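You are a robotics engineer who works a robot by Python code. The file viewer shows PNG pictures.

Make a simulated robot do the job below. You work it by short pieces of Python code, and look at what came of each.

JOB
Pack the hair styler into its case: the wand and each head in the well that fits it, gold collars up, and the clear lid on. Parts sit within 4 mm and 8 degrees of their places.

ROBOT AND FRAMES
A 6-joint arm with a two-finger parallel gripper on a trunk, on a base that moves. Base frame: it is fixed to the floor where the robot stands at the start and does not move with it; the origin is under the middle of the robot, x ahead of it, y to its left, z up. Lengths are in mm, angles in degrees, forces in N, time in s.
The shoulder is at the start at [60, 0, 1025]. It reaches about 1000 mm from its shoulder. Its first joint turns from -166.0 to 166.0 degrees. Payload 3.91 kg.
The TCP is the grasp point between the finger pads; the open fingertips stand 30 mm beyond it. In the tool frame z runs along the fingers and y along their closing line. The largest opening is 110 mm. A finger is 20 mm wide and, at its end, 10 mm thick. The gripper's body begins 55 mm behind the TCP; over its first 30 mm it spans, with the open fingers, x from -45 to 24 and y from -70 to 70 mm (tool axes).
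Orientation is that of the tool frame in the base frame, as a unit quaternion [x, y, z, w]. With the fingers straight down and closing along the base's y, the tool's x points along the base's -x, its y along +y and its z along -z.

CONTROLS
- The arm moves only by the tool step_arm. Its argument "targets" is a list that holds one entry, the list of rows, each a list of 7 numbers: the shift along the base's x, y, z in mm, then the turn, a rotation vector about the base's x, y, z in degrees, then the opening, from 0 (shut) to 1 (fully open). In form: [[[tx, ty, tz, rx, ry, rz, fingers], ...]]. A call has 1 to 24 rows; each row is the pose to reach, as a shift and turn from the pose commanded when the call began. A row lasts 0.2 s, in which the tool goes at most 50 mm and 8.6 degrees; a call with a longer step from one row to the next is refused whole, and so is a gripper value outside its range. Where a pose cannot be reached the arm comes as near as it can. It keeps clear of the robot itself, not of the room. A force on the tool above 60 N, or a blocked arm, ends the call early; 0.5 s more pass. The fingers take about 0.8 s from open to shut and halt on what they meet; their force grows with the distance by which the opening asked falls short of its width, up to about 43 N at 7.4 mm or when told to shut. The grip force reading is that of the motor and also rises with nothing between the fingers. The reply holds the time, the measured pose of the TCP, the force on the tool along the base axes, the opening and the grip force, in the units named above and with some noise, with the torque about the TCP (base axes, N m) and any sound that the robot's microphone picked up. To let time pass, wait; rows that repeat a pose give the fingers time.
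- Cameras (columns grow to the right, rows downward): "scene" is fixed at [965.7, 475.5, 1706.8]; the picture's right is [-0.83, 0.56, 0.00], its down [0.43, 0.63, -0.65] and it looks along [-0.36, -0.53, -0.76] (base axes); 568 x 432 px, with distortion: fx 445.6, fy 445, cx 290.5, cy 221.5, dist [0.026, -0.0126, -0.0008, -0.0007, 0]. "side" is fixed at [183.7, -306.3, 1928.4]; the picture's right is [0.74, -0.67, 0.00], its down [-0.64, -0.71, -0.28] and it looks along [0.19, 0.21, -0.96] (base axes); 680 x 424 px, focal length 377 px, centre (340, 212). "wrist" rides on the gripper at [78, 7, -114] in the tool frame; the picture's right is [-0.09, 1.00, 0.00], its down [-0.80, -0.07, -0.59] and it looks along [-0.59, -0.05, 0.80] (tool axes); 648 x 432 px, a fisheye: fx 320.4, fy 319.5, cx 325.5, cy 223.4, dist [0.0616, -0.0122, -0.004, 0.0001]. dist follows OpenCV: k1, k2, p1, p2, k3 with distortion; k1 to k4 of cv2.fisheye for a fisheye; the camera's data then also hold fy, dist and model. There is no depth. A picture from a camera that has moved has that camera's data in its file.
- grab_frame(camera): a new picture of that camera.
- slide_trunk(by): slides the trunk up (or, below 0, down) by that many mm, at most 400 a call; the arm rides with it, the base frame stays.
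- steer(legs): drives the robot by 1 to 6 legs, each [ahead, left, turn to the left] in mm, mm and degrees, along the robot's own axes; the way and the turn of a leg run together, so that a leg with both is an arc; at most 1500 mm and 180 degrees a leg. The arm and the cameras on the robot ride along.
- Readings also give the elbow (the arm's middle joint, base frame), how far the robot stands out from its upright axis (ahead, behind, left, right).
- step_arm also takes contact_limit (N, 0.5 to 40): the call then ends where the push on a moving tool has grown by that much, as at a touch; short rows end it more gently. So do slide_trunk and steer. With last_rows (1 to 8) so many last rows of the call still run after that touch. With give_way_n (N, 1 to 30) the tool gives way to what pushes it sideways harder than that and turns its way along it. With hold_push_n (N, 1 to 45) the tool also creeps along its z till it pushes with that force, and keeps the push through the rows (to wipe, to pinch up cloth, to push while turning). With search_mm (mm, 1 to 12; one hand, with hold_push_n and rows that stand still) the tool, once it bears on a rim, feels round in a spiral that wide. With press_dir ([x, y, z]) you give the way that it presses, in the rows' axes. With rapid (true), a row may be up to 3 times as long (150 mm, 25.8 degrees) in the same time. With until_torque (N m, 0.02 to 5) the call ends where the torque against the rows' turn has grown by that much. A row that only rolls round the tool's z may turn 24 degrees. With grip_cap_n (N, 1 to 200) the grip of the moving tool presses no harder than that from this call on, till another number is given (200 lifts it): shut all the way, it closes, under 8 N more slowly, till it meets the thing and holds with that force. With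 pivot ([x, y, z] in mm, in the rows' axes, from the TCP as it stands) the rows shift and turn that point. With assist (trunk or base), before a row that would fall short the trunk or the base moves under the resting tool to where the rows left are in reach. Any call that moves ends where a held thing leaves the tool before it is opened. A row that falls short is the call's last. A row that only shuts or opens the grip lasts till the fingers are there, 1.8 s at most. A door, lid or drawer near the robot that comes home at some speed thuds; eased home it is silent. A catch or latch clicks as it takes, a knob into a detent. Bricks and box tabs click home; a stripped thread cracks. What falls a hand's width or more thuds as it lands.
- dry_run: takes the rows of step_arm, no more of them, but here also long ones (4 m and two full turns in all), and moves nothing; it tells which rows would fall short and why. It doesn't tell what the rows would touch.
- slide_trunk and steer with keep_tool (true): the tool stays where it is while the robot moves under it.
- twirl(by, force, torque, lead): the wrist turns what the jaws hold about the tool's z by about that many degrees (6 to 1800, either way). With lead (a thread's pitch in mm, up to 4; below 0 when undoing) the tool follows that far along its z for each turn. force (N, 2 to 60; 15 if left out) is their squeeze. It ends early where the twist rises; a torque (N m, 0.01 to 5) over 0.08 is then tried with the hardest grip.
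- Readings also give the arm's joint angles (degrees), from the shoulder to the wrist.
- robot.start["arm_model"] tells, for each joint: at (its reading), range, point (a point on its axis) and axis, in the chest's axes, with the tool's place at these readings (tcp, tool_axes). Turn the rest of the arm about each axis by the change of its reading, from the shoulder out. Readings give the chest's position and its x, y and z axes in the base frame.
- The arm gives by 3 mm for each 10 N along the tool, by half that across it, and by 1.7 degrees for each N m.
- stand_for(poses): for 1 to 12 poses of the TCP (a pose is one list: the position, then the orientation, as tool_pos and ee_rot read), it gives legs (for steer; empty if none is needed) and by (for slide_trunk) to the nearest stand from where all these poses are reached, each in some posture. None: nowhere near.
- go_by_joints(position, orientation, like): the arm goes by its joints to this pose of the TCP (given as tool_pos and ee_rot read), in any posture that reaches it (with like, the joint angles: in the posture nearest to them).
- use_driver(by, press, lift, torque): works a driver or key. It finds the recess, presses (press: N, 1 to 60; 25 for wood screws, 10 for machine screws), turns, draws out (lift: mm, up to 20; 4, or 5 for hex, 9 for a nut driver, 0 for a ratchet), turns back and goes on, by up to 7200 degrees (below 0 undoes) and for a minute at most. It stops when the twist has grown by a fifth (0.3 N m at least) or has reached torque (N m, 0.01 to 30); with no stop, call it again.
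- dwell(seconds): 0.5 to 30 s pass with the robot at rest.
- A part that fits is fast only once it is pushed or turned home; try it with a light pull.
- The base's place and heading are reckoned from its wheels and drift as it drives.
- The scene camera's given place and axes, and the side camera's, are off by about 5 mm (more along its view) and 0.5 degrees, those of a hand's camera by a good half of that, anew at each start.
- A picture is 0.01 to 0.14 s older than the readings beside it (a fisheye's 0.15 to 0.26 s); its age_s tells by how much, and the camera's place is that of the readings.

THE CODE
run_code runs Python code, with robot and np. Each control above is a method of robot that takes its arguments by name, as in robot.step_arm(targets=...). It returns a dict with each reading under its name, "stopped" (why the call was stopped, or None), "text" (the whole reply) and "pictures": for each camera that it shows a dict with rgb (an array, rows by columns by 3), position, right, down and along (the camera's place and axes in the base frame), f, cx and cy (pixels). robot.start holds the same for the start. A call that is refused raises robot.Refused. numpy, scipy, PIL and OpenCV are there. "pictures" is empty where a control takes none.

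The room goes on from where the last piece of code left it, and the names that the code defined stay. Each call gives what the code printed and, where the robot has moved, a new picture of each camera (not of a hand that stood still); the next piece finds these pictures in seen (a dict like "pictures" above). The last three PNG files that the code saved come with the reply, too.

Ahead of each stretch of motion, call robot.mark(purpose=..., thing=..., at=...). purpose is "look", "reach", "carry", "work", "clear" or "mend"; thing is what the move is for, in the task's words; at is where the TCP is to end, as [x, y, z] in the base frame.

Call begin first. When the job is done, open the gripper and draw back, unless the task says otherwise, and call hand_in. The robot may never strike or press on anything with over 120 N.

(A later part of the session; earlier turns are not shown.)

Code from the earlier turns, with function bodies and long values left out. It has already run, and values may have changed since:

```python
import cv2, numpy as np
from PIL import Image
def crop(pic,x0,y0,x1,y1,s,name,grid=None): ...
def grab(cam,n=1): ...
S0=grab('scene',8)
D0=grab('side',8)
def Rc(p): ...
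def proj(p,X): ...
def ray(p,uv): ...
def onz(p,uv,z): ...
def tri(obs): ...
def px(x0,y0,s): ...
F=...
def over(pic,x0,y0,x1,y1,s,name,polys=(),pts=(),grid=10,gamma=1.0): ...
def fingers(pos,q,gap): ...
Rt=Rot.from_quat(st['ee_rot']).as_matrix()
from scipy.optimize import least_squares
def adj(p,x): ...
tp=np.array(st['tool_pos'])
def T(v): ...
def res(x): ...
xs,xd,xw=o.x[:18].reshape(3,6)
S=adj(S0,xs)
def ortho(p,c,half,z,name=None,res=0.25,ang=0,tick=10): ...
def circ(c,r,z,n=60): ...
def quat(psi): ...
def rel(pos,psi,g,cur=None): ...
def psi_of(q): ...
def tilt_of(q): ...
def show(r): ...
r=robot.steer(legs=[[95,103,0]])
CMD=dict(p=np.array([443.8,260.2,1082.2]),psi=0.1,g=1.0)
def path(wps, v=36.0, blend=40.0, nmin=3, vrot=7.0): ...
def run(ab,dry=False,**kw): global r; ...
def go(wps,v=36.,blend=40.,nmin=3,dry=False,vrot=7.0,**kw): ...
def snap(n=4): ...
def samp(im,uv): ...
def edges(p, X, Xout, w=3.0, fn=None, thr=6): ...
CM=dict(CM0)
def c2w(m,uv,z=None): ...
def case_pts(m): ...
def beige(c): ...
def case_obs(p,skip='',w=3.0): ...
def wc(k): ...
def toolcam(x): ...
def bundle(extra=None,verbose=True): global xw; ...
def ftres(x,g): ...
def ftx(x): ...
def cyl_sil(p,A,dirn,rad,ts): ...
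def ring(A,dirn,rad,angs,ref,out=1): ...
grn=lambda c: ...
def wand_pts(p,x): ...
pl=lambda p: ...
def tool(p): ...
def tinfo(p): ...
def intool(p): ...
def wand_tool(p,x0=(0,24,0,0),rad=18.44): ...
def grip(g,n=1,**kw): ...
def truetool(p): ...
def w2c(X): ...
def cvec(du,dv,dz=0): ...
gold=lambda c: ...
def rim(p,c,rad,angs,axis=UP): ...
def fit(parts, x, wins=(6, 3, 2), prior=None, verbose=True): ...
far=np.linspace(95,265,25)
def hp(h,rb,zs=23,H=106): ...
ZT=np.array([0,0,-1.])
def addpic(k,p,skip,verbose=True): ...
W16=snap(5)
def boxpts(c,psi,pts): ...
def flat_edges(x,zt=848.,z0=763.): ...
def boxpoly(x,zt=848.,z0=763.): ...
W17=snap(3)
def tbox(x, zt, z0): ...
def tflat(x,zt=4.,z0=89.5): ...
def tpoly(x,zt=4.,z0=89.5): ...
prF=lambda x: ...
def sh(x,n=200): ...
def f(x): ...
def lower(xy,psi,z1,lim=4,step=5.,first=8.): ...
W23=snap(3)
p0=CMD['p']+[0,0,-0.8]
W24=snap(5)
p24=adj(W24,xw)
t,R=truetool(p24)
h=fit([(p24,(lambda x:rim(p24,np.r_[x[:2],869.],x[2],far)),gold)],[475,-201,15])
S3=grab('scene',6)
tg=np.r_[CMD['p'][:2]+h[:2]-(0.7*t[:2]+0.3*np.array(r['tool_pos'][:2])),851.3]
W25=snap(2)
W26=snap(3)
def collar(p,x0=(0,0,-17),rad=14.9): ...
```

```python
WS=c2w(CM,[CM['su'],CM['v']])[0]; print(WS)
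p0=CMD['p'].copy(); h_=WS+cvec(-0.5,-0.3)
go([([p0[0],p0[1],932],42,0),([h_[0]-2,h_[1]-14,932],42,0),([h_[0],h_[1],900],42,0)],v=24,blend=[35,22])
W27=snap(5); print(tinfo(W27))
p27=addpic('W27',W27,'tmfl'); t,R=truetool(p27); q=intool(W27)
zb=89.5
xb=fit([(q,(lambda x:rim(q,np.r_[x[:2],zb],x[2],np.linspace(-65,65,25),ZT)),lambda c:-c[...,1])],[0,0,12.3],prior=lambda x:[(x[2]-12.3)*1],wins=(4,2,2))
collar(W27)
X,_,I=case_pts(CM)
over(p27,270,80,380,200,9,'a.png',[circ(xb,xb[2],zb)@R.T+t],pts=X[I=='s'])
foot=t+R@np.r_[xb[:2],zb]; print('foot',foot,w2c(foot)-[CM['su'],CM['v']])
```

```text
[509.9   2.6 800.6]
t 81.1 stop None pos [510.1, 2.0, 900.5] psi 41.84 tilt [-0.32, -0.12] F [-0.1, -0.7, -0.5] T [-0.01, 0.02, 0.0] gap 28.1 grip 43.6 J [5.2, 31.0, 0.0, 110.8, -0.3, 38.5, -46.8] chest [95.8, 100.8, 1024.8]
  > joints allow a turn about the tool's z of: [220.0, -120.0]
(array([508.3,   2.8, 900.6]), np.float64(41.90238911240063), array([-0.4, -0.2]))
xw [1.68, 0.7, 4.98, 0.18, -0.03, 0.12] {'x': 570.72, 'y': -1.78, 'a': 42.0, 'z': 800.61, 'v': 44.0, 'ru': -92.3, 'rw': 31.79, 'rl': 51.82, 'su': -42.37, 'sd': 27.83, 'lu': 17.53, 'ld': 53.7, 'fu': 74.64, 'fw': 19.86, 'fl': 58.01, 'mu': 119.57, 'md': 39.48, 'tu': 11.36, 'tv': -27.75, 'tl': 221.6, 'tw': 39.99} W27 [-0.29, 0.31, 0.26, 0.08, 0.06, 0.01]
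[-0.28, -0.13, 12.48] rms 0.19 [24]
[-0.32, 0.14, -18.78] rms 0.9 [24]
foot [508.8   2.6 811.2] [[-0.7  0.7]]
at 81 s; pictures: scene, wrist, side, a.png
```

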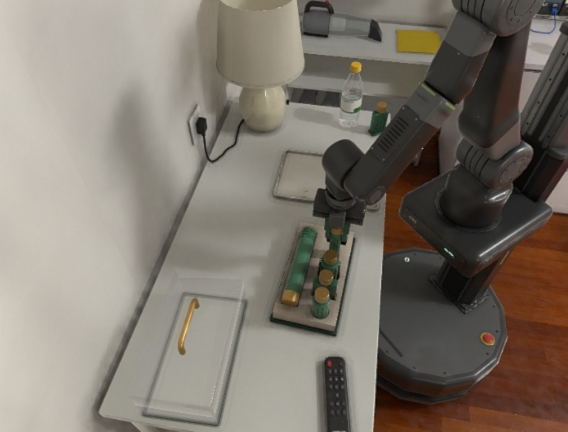

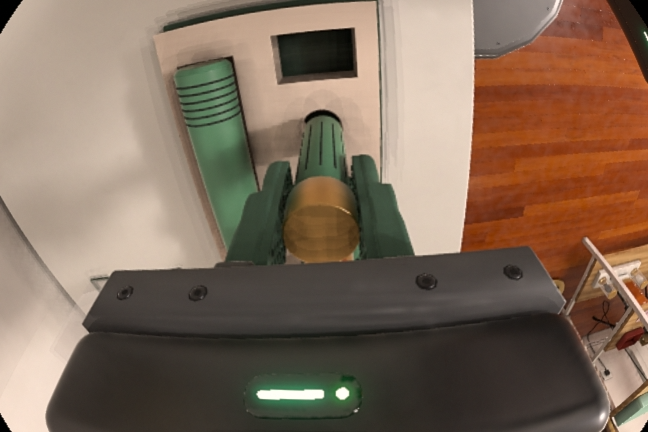

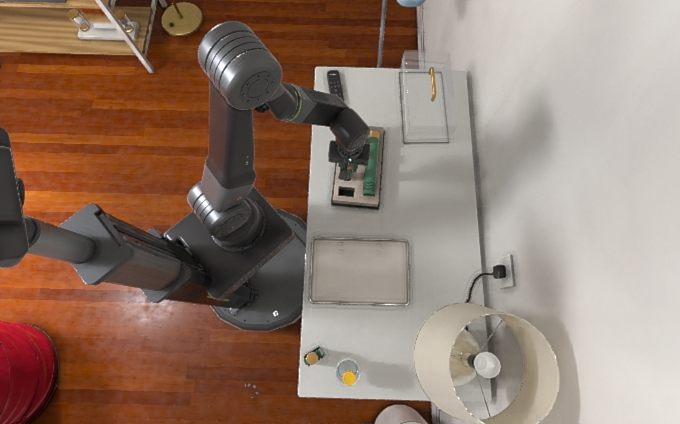

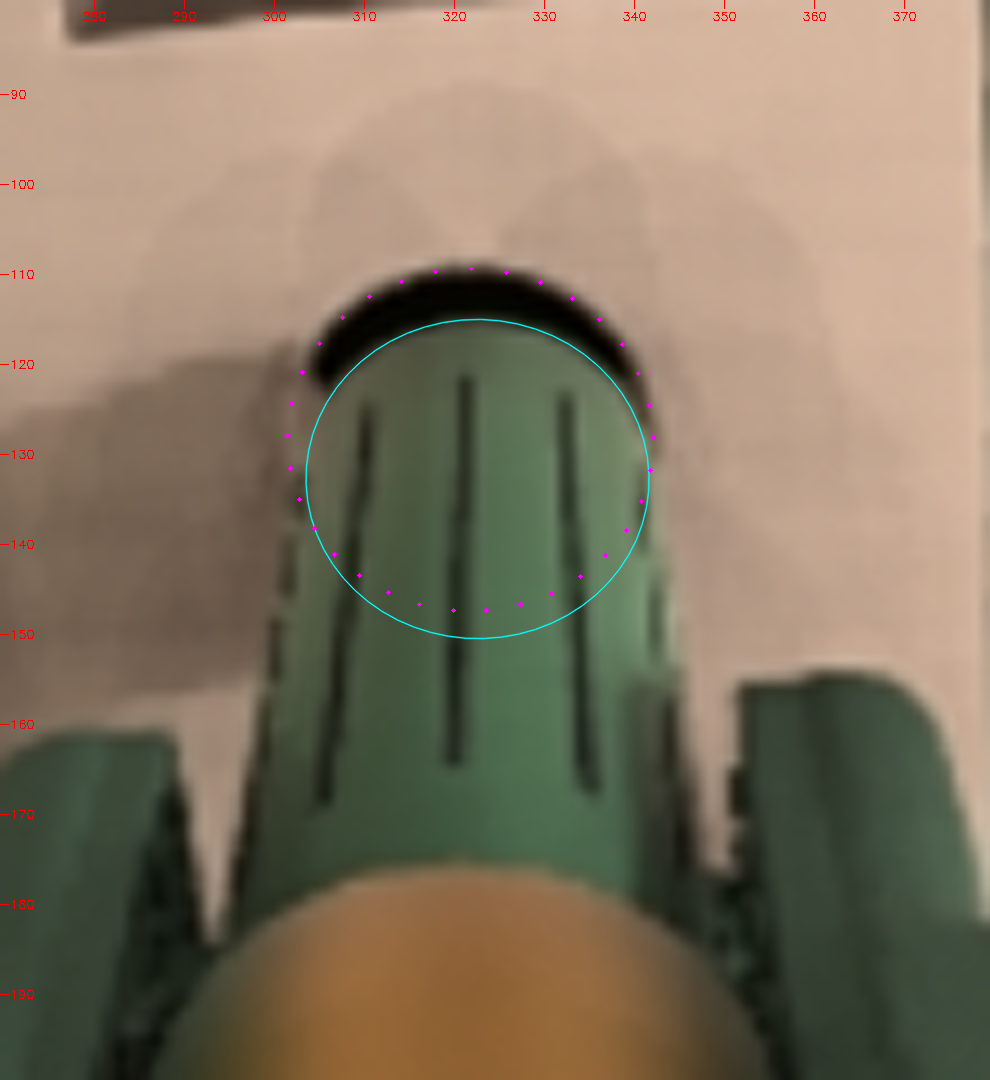

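```python
lower(CMD['p']+cvec(0.8,-0.7),42,857,lim=4,first=5)
W28=snap(3); print(tinfo(W28))
```

```text
t 83.5 stop stopped in row 9: the force on the tool changed by as much as was asked; the commanded pose now lies on the row's line, as far along as the tool got pos [510.8, 3.4, 864.1] psi 41.84 tilt [-0.32, -0.12] F [-0.2, -0.6, -1.1] T [0.02, -0.01, -0.02] gap 28.1 grip 42.9 J [5.3, 36.4, 0.0, 111.6, -0.3, 32.3, -46.8] chest [95.9, 100.8, 1024.7]
  > joints allow a turn about the tool's z of: [220.0, -120.0]
  > stopped in row 9: the force on the tool changed by as much as was asked; the commanded pose now lies on the row's line, as far along as the tool got
(array([511.2,   3.5, 863.7]), np.float64(41.94369990751663), array([-0.4, -0.1]))
at 84 s; pictures: scene, wrist, side
```

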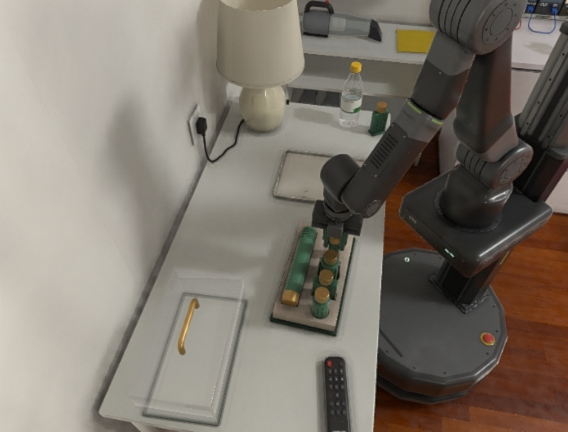

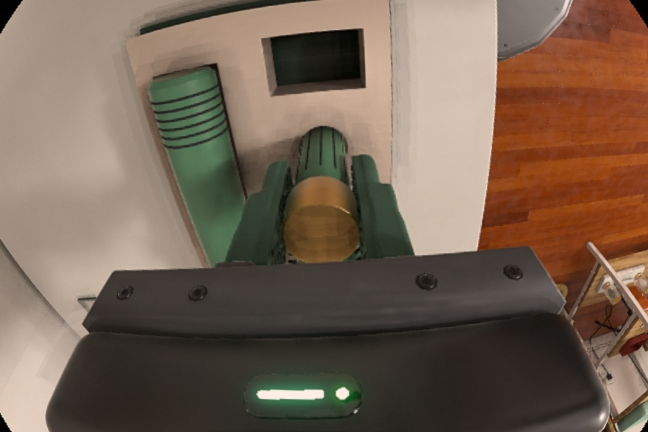

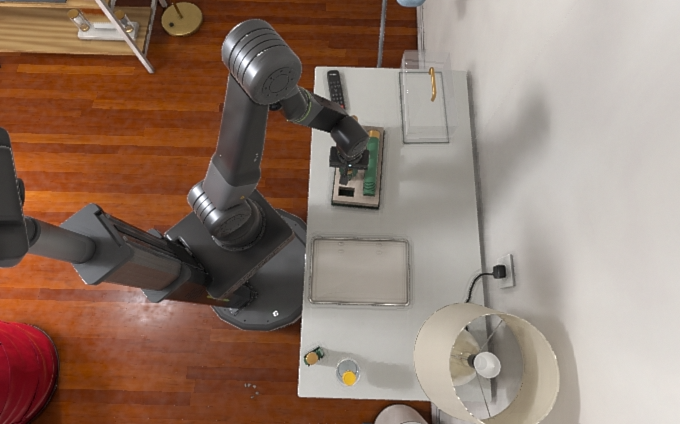

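```python
p17=adj(W17,xw); p16=adj(W16,xw)
Image.fromarray(np.hstack([ortho(p,[72.8,-328.7],40,848,res=0.15,ang=-8) for p in(p16,p17)]+[ortho(adj(grab('side',6),xd),[72.8,-328.7],40,848,res=0.15,ang=-8)])).save('a.png')
p0=CMD['p']+[0,0,-0.8]
go([(p0+[0,0,85],42,0.45),([100,-295,950],-92,0.62),([73,-327,928],-98,0.62)],v=42,blend=[35,25],vrot=8.2,dry=True)
```

```text
21 every row is in reach
at 84 s; pictures: scene, wrist, side, a.png
```

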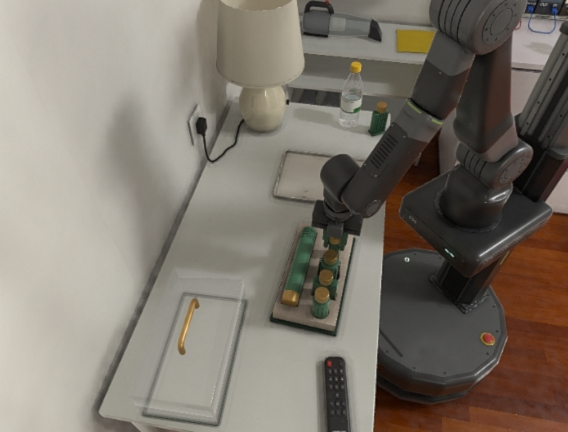

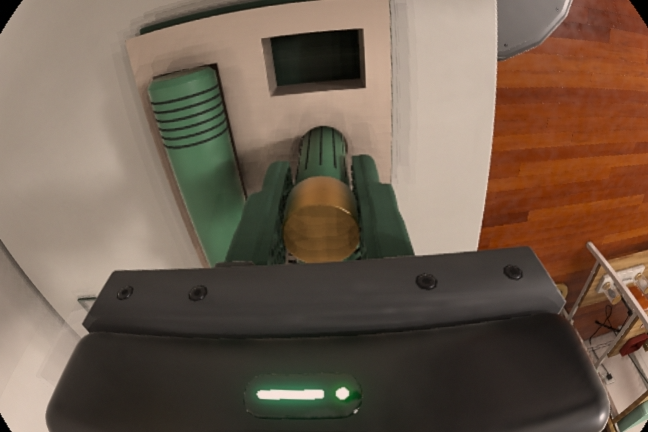

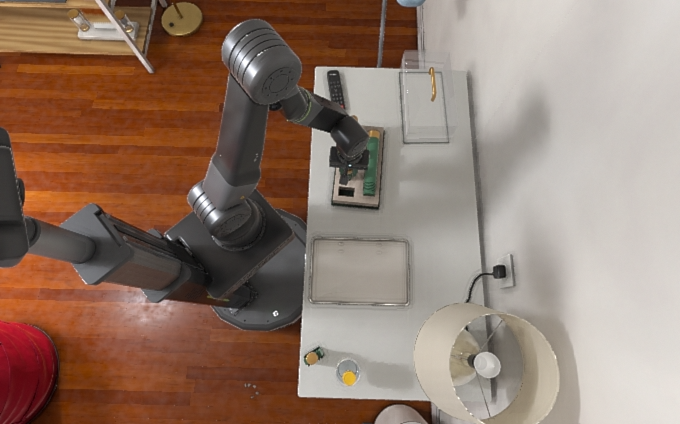

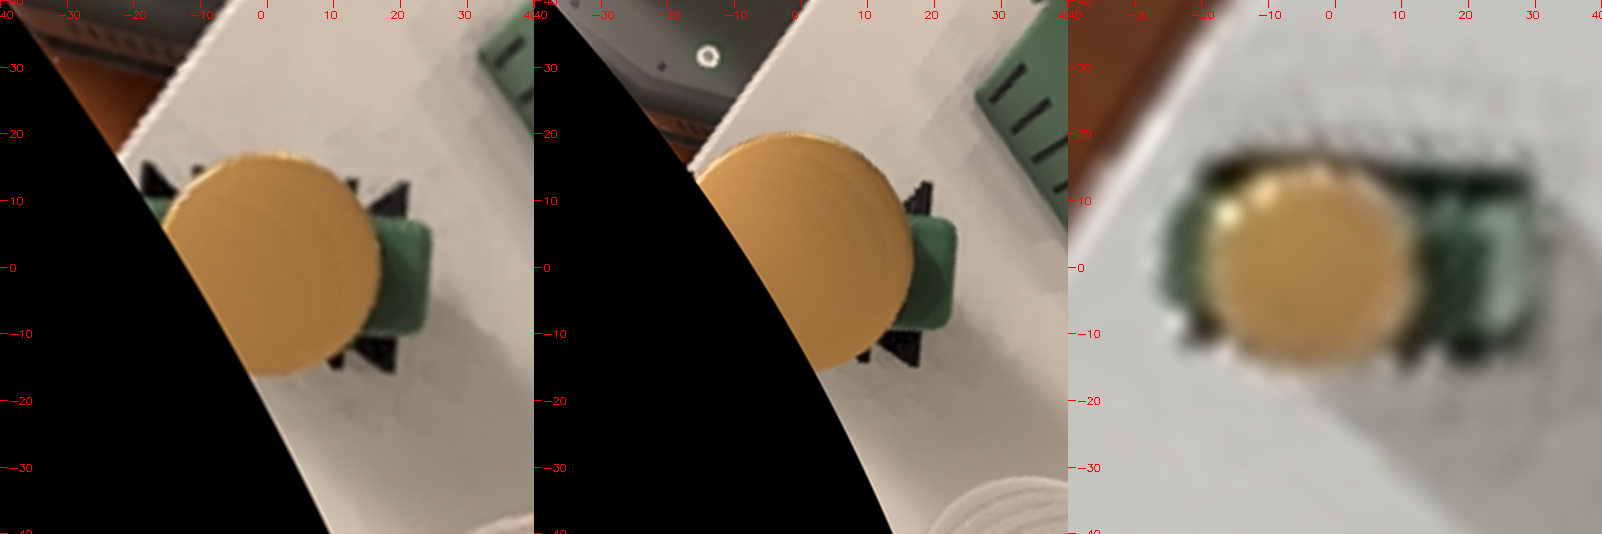

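```python
robot.mark(purpose='clear',thing='thin barrel head',at=[510,3,930])
run(np.array([np.r_[p0,42,0.4]]*2))
robot.mark(purpose='reach',thing='paddle brush head',at=[73,-329,853])
go([(p0+[0,0,85],42,0.42),([100,-298,950],-97,0.62),([73,-328,928],-102.5,0.62)],v=42,blend=[35,25],vrot=8.2)
W29=snap(5); p29=adj(W29,xw); t,R=truetool(p29); print(tinfo(W29))
hP=fit([(p29,(lambda x:rim(p29,np.r_[x[:2],869.],x[2],far)),gold)],[73,-329,15]); print(t,hP[:2]-t[:2])
over(p29,250,50,400,190,7,'a.png',[circ(hP,15,869)]+boxpoly([hP[0],hP[1],-102.5,28,48],zt=848,z0=762))
S4=grab('scene',6); crop(S4,255,210,370,345,7,'b.png',10)
```

```text
t 84.5 stop None pos [510.7, 3.7, 863.6] psi 41.94 tilt [-0.32, -0.12] F [-0.3, 0.0, 0.3] T [-0.02, 0.01, -0.02] gap 44.3 grip 0.1 J [5.2, 36.5, 0.0, 111.6, -0.3, 32.2, -46.8] chest [95.9, 100.8, 1024.8]
  > joints allow a turn about the tool's z of: [220.0, -120.0]
t 90.0 stop None pos [74.7, -327.2, 928.7] psi -102.25 tilt [-0.2, 0.43] F [0.5, 0.2, 0.3] T [0.01, 0.03, 0.0] gap 68.4 grip 0.0 J [92.1, 33.5, 0.0, 98.3, -0.4, 48.5, 10.6] chest [94.4, 100.4, 1026.6]
  > joints allow a turn about the tool's z of: [160.0, -180.0]
(array([  73.9, -326.6,  927.4]), np.float64(-102.32471154382655), array([-0.3,  0.6]))
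[75.03, -327.23, 14.64] rms 0.13 [25]
[  73.9 -326.6  927.4] [ 1.2 -0.6]
at 90 s; pictures: scene, wrist, side, a.png, b.png
```

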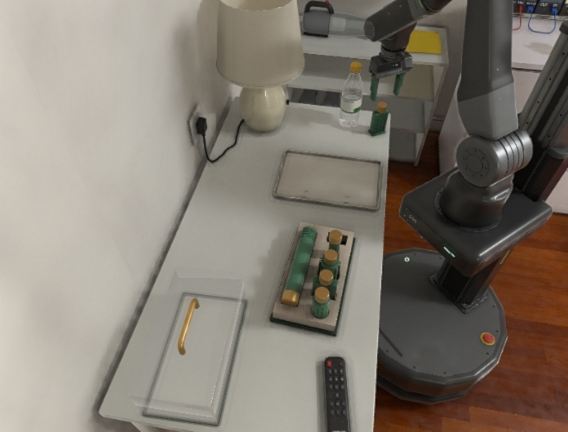

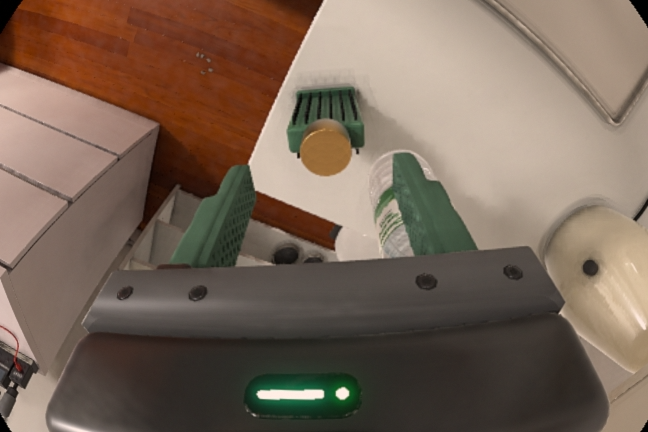

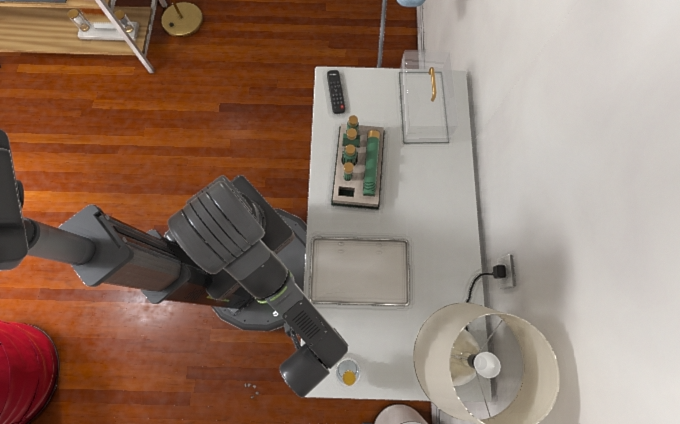

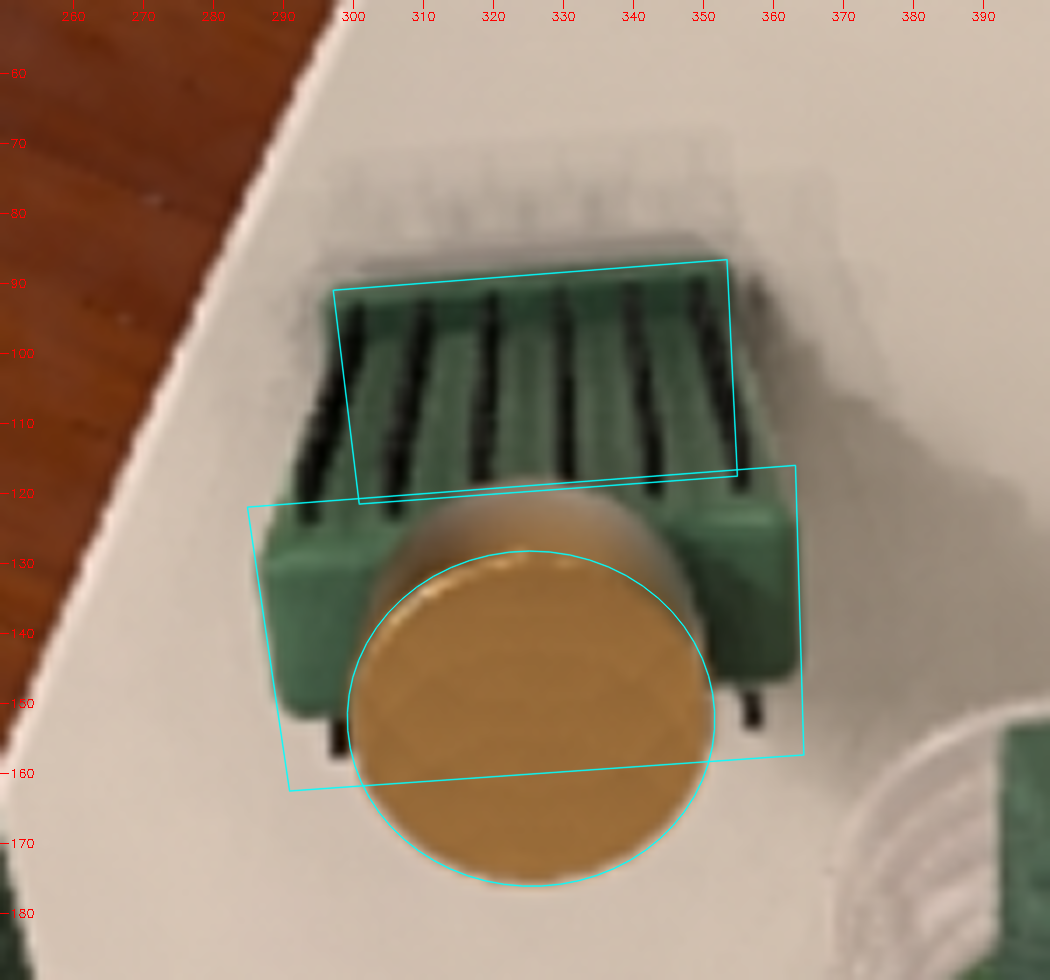

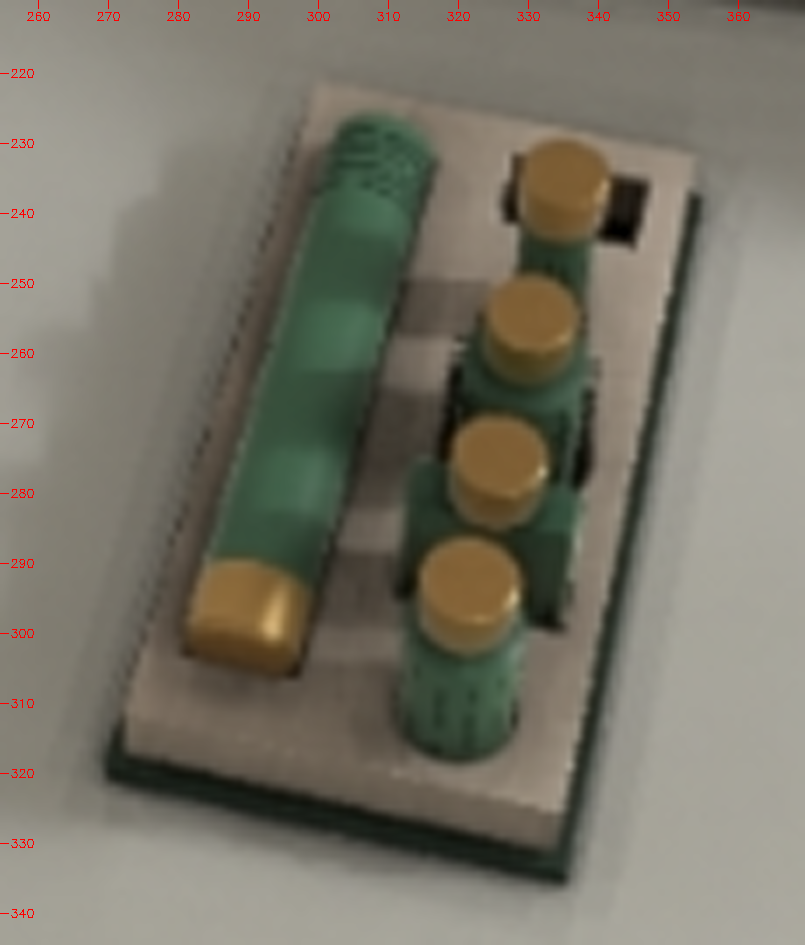

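```python
def boxl(x0,x1,y0,y1,z0,z1,t,R):
    a=lambda z:np.array([[x0,y0,z],[x1,y0,z],[x1,y1,z],[x0,y1,z],[x0,y0,z]],float)@R.T+t
    return [a(z0),a(z1)]+[np.array([a(z0)[i],a(z1)[i]]) for i in range(4)]
over(S,410,110,530,230,8,'a.png',boxl(-24,24,-62,62,-62,-100,tp,Rt)+boxl(-45,-24,-16,16,-62,-95,tp,Rt),gamma=0.7)
Sx=adj(S4,xs); over(Sx,325,20,435,145,8,'b.png',boxl(-24,24,-62,62,-62,-100,t,R)+[circ([120,-418],32,900),circ([120,-418],15,973)],gamma=0.7)
print((np.array([120,-418,0])-[hP[0],hP[1],0])@R)
```

```text
[-79.1  63.3  -1.1]
at 90 s; pictures: a.png, b.png
```

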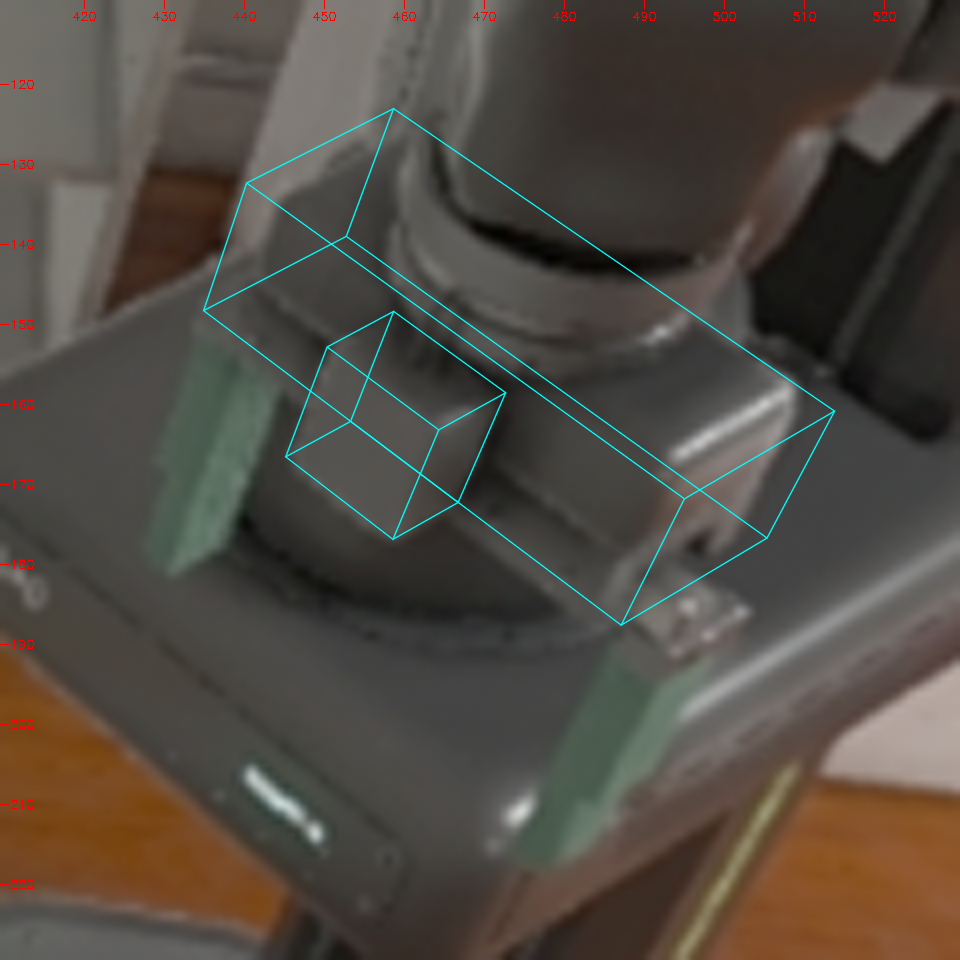

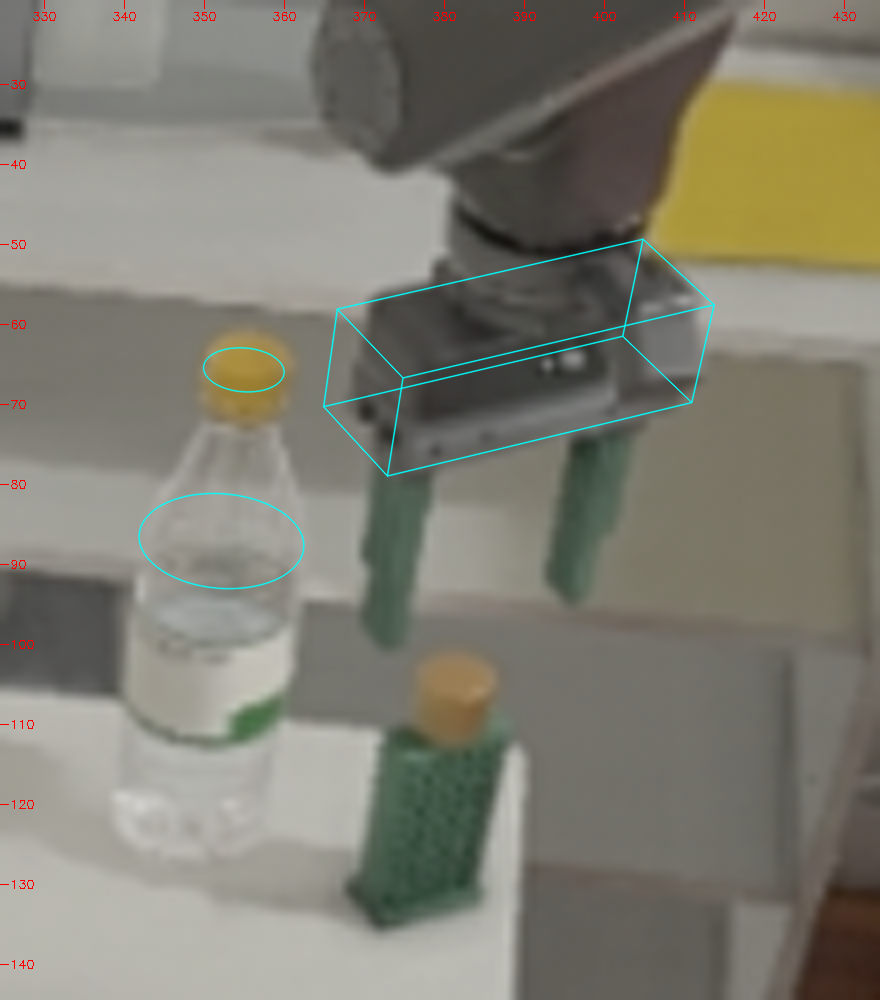

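```python
tg=np.r_[CMD['p'][:2]+hP[:2]-(0.75*t[:2]+0.25*np.array(r['tool_pos'][:2])),852.8]
go([(tg+[0,0,45],-102.6,0.6),(tg,-102.6,0.57)],v=22,blend=15)
grip(0); W30=snap(3); q=intool(W30)
def tpad(x,z0=90.5):
    W_,L_=x[3]/2,x[4]/2; P=[];Q=[]; tr=tbox(x,0,0)
    for s_ in np.linspace(-.85,.85,24): P.append([W_,s_*L_,z0]);Q.append([W_+.5,s_*L_,z0])
    for sg in(-1,1):
        for s_ in np.linspace(.55,.85,4): P.append([s_*W_,sg*L_,z0-3]);Q.append([s_*W_,sg*(L_+.5),z0-3])
    return tr(P),tr(Q)
prP=lambda x:[(x[3]-28.3)*5,(x[4]-48.3)*1,x[5]*5,x[6]*5]
xp=fit([(q,tpad,grn)],[0,0,0,28.3,48.3,0,0],prior=prP,wins=(4,3,2))
over(q,240,80,410,270,6,'a.png',tpoly(xp,zt=5,z0=90.5))
```

```text
t 92.1 stop None pos [74.6, -326.7, 853.4] psi -102.66 tilt [-0.04, 0.41] F [0.5, 0.0, 0.0] T [-0.01, -0.02, 0.0] gap 63.1 grip 0.0 J [92.1, 42.5, 0.0, 100.5, -0.1, 37.3, 10.8] chest [94.4, 100.1, 1026.6]
  > joints allow a turn about the tool's z of: [160.0, -180.0]
t 93.2 stop None pos [73.6, -326.2, 854.8] psi -102.66 tilt [-0.0, 0.73] F [0.3, 0.1, 0.5] T [0.03, 0.03, -0.01] gap 48.9 grip 43.1 J [92.1, 42.5, 0.0, 100.3, 0.0, 37.7, 10.7] chest [94.4, 100.1, 1026.6]
  > mean force: [-0.44, 0.07, 0.02]
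  > joints allow a turn about the tool's z of: [160.0, -180.0]
[-1.9, -0.41, 0.08, 28.3, 49.8, 0.0, 0.0] rms 0.29 [32]
at 93 s; pictures: scene, wrist, side, a.png
```

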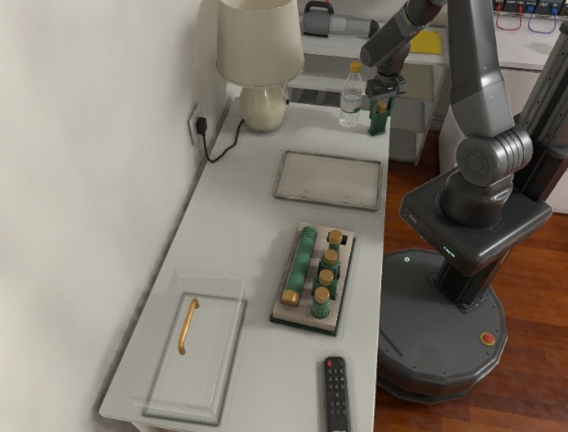

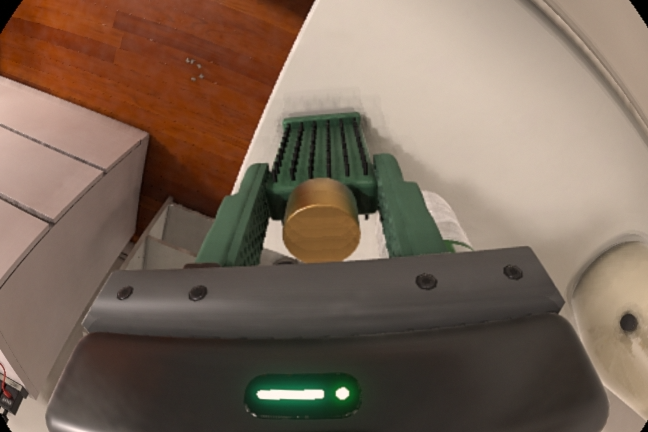

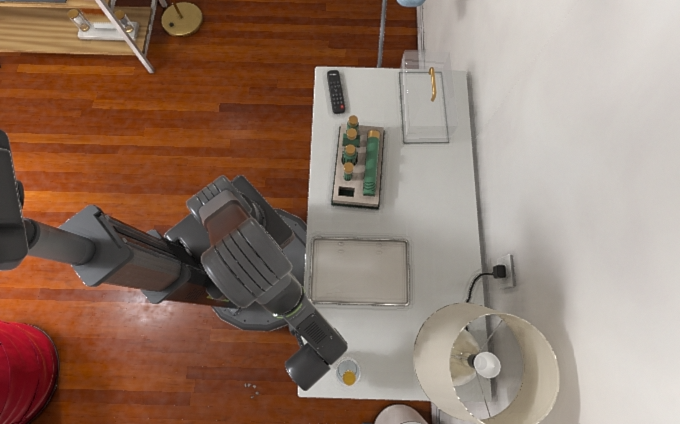

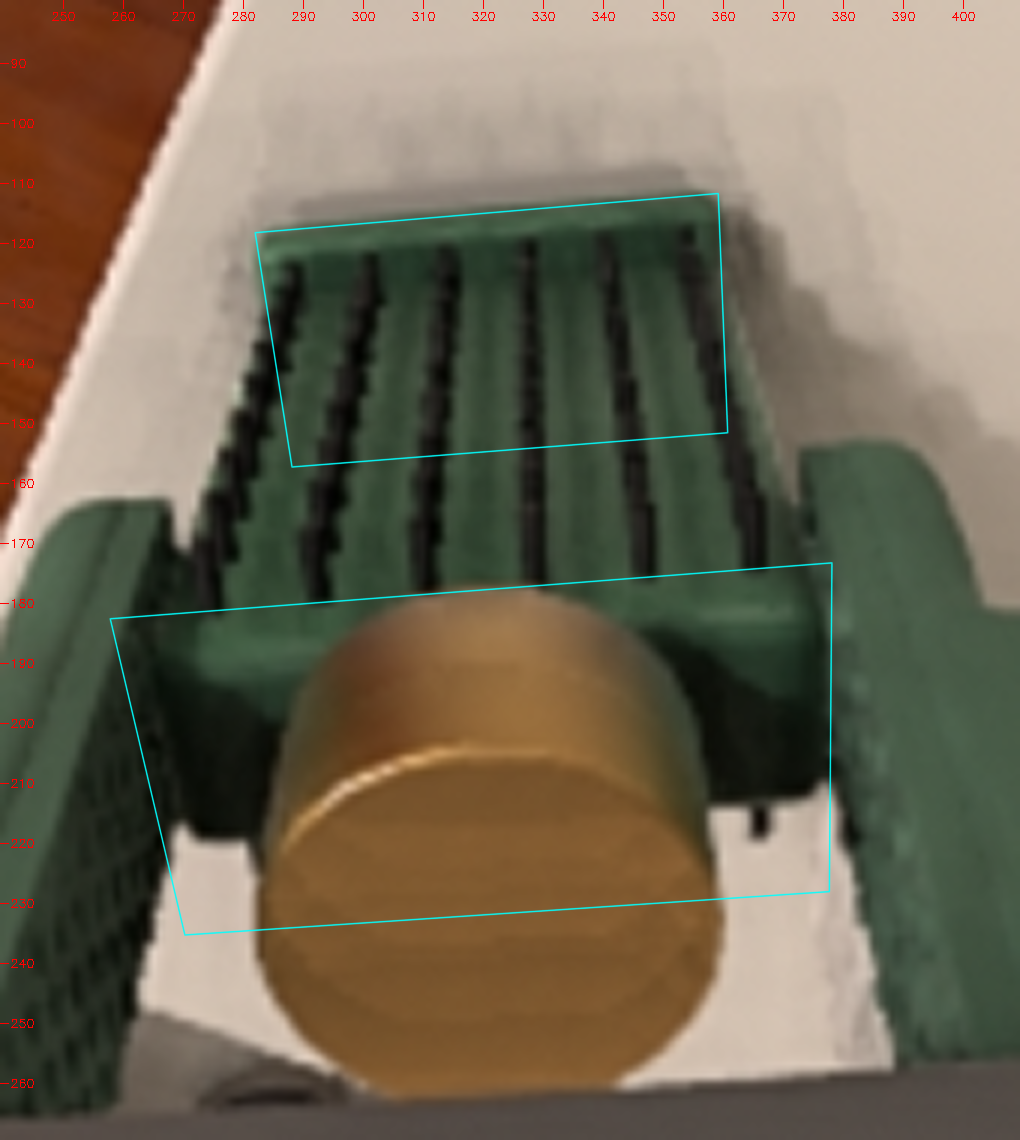

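```python
WR=c2w(CM,[CM['ru'],CM['v']])[0]; print(WR)
robot.mark(purpose='carry',thing='paddle brush head',at=[WR[0],WR[1],865])
p0=CMD['p'].copy(); h_=WR+cvec(-1.8,0)
go([([p0[0],p0[1],870],-102.6,0),([p0[0]+4,p0[1]+6,935],-102.6,0),([h_[0]-14,h_[1]-11,932],42,0),([h_[0],h_[1],903],42,0)],v=38,blend=[8,35,22],vrot=8.3)
W31=snap(5); print(tinfo(W31))
q=intool(W31); xp2=fit([(q,tpad,lambda c:-c[...,1])],xp,prior=prP,wins=(2,2))
p31=addpic('W31',W31,'tmfls'); t,R=truetool(p31)
X,_,I=case_pts(CM)
over(p31,240,70,410,270,6,'a.png',[pl@R.T+t for pl in tpoly(xp,zt=5,z0=90.5)],pts=X[I=='r'])
foot=t+R@[xp[0],xp[1],91.5]; print('foot',foot,w2c(foot)-[CM['ru'],CM['v']],np.degrees(np.arctan2(-R[0,1],R[1,1]))+xp[2]-CM['a'])
```

```text
[472.7 -30.8 800.6]
t 98.6 stop None pos [470.8, -29.9, 903.6] psi 41.84 tilt [-0.21, -0.08] F [-0.6, -0.2, -1.1] T [-0.01, -0.01, 0.02] gap 48.9 grip 43.2 J [11.7, 28.4, 0.0, 114.8, -0.3, 36.9, -53.3] chest [96.4, 100.8, 1024.9]
  > joints allow a turn about the tool's z of: [220.0, -120.0]
(array([470.7, -32.3, 903.2]), np.float64(41.78759365019992), array([-0.2, -0.1]))
[-1.39, -1.92, 0.3, 28.3, 48.3, 0.0, -0.0] rms 0.15 [25]
xw [1.66, 0.67, 5.03, 0.19, -0.03, 0.14] {'x': 570.63, 'y': -1.88, 'a': 42.01, 'z': 800.35, 'v': 44.0, 'ru': -92.3, 'rw': 31.83, 'rl': 51.9, 'su': -42.33, 'sd': 27.84, 'lu': 17.62, 'ld': 53.73, 'fu': 74.76, 'fw': 19.87, 'fl': 58.06, 'mu': 119.68, 'md': 39.49, 'tu': 11.41, 'tv': -27.78, 'tl': 221.69, 'tw': 40.01} W31 [-0.05, 0.73, 0.4, 0.17, 0.01, 0.0]
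foot [473.2 -30.7 812. ] [[ 0.6 -0.2]] -0.15290202816225928
at 99 s; pictures: scene, wrist, side, a.png
```

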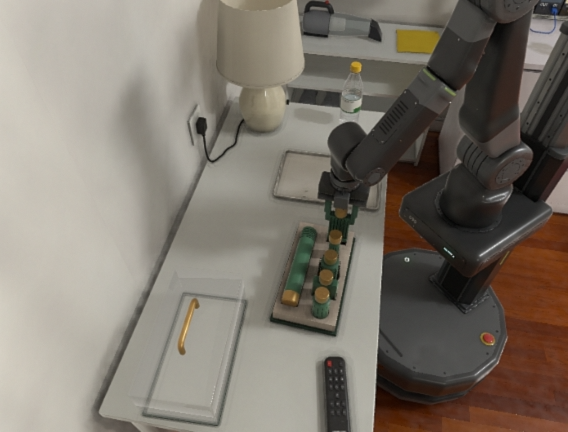

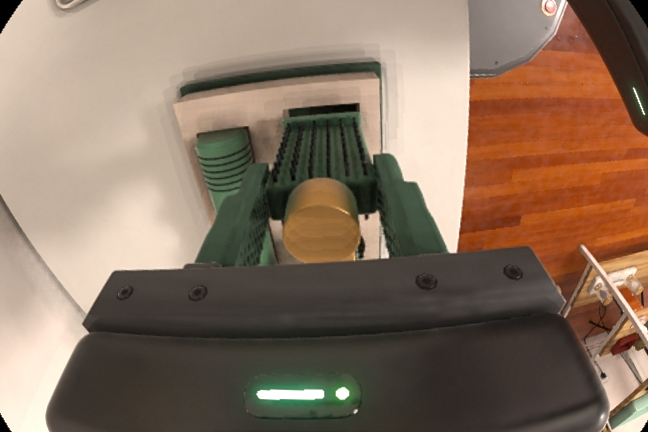

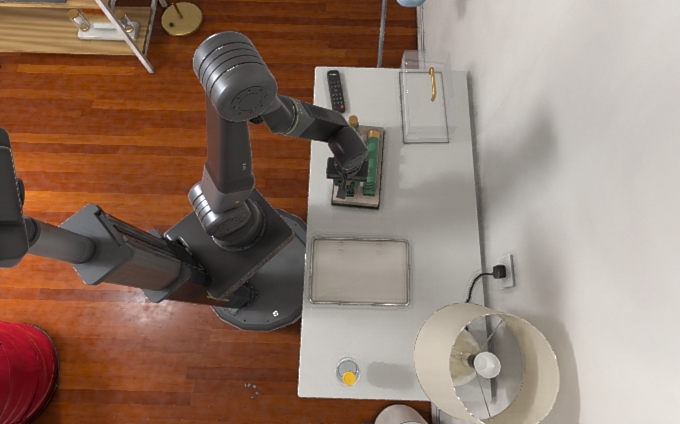

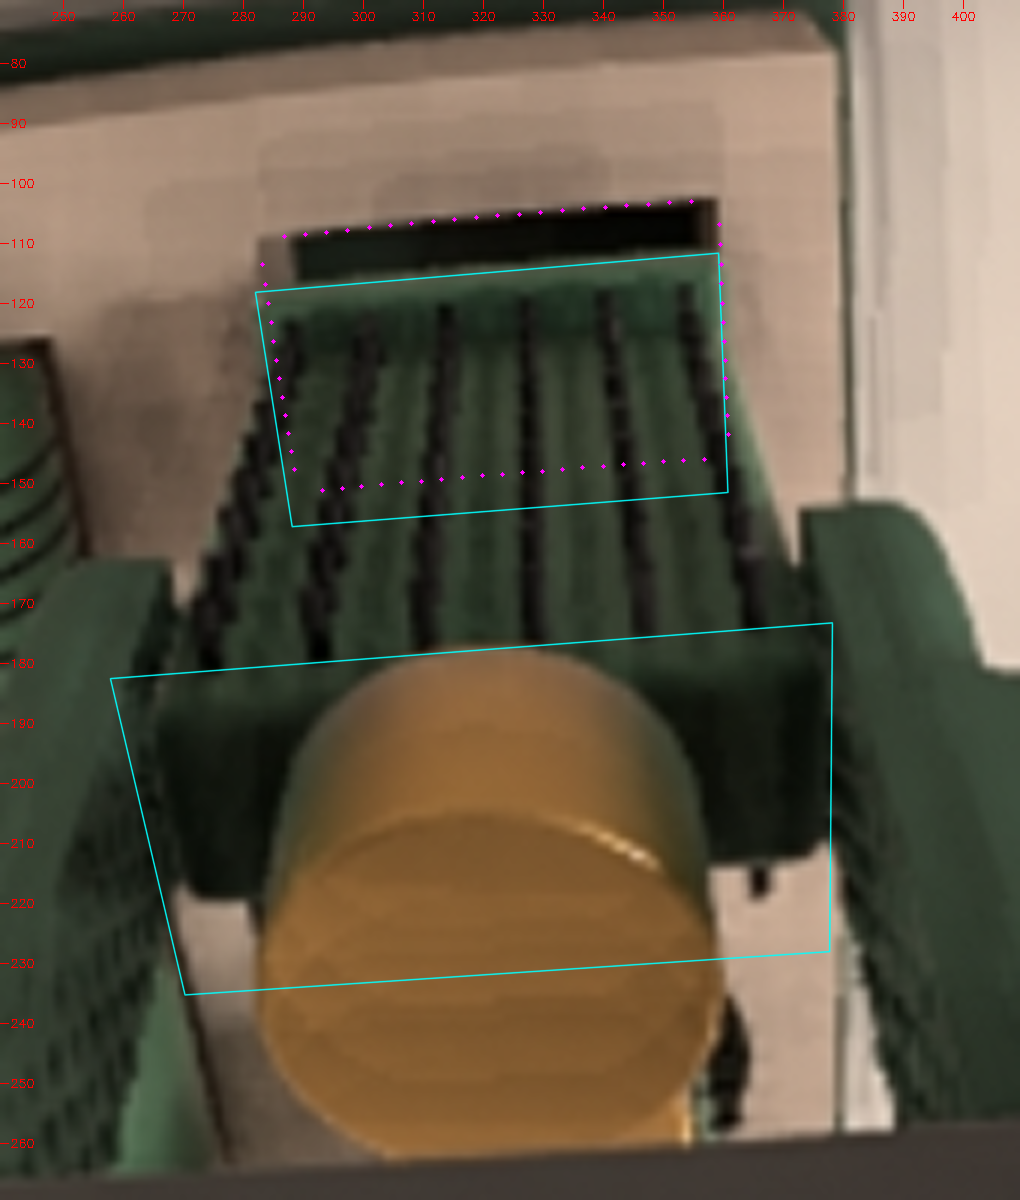

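```python
lower(CMD['p']+cvec(-0.25,0),42.1,859,lim=4)
W32=snap(3); print(tinfo(W32))
```

```text
t 101.1 stop stopped in row 9: the force on the tool changed by as much as was asked; the commanded pose now lies on the row's line, as far along as the tool got pos [471.1, -30.0, 865.4] psi 41.84 tilt [-0.32, -0.12] F [0.8, -0.4, -0.7] T [-0.04, -0.01, 0.02] gap 48.9 grip 43.2 J [11.7, 34.5, 0.0, 116.0, -0.3, 29.8, -53.2] chest [96.6, 100.8, 1024.9]
  > joints allow a turn about the tool's z of: [220.0, -120.0]
  > stopped in row 9: the force on the tool changed by as much as was asked; the commanded pose now lies on the row's line, as far along as the tool got
(array([470.3, -31.2, 865.7]), np.float64(41.857419161062936), array([-0.3, -0.1]))
at 101 s; pictures: scene, wrist, side
```

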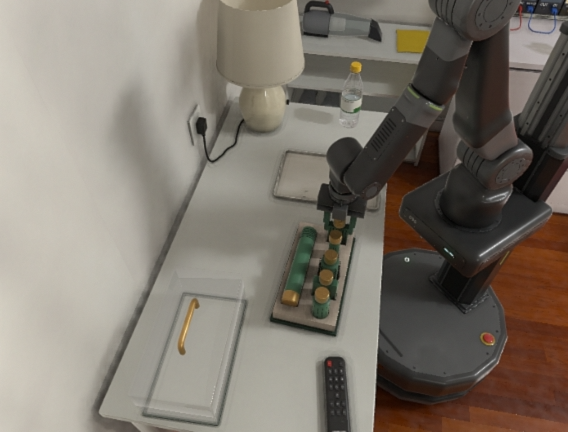

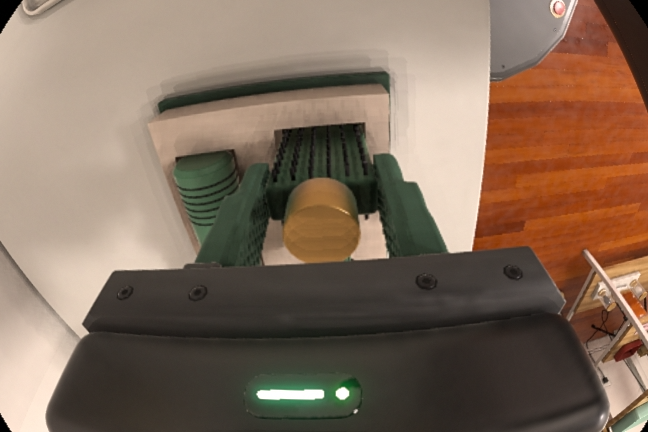

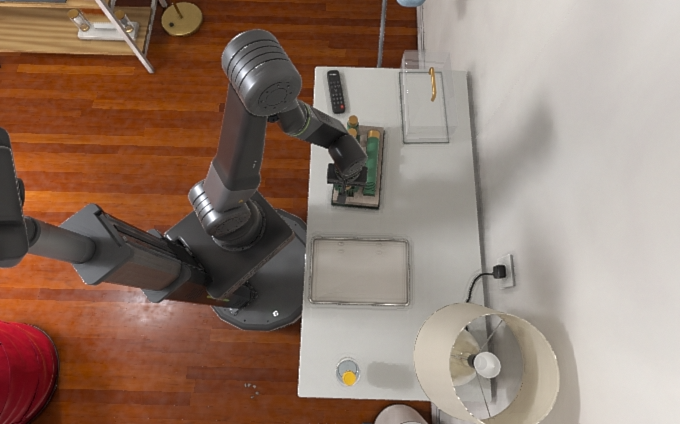

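```python
# recalibrate fixed cameras on the known case, heads
def calib(p0_,x0,pts):
    x=x0.copy()
    for it in range(3):
        p=adj(p0_,x); X,Xo,I=case_pts(CM); e,ok,ci,co,no=edges(p,X,Xo,2.5,fn=lambda c:c[...,0],thr=4)
        def f(x):
            q=adj(p0_,x); return np.r_[((proj(q,X)-e)*no).sum(1)[ok]/0.8,x/[7,7,9,.6,.6,.6],np.concatenate([(proj(q,A_)[0]-uv)/0.4 for A_,uv in pts])]
        x=least_squares(f,x,loss='soft_l1').x
    print(np.round(x,2),np.std(f(x))); return x
H={'hS':[475.7,-201.2,869],'hM':[580.6,-215.8,869],'hL':[499.3,-391,869],'hF':[144.3,-308.3,869],'hP':[73.8,-328,869]}
xs2=calib(S0,xs,[(H[k],F[k]['S']) for k in H]); xd2=calib(D0,xd,[(H[k],F[k]['D']) for k in H])
S=adj(S0,xs2); D=adj(D0,xd2)
LC=np.array([tri([(S,F[k]['S']),(D,F[k]['D'])])[0] for k in('lid1','lid2','lid3','lid4','hd1','hd2')]); print(LC,LC[:4].mean(0),LC[4:].mean(0))
print(np.linalg.norm(LC[0]-LC[1]),np.linalg.norm(LC[2]-LC[1]),np.degrees(np.arctan2(*(LC[1]-LC[0]+LC[2]-LC[3])[1::-1])))
def lidpts(c,psi,P):  # u along, v across, z
    a=np.radians(psi); P=np.array(P,float); return np.c_[c[0]+P[:,0]*np.cos(a)-P[:,1]*np.sin(a),c[1]+P[:,0]*np.sin(a)+P[:,1]*np.cos(a),P[:,2]]
def rectp(L,W_,z): return [[L/2,W_/2,z],[-L/2,W_/2,z],[-L/2,-W_/2,z],[L/2,-W_/2,z],[L/2,W_/2,z]]
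c=LC[:4].mean(0)
pl=[lidpts(c,48.4,rectp(282,154,762)),lidpts(c,48.4,rectp(282,154,882)),lidpts(c,48.4,[[-50,0,882],[-50,0,905],[50,0,905],[50,0,882]])]
over(S,100,255,270,432,6,'a.png',pl); over(D,380,35,480,160,8,'b.png',pl); over(wc('W15'),0,130,200,420,4,'c.png',pl)
```

```text
[ 4.6 -6.8  2.8  0.9 -0.1  0.2] 0.2380508602940218
[ 0.   1.2 -0.1  0.2 -0.5 -0. ] 0.33413463371675617
[[ 746.7  -25.1  763.5]
 [ 934.1  185.8  762.2]
 [1049.4   83.8  761.5]
 [ 862.5 -126.5  763.4]
 [ 864.4   -8.4  881.7]
 [ 931.6   66.3  881.5]] [898.2  29.5 762.6] [898.   29.  881.6]
282.16516522323457 153.98304798864416 48.378923942218606
at 101 s; pictures: a.png, b.png, c.png
```

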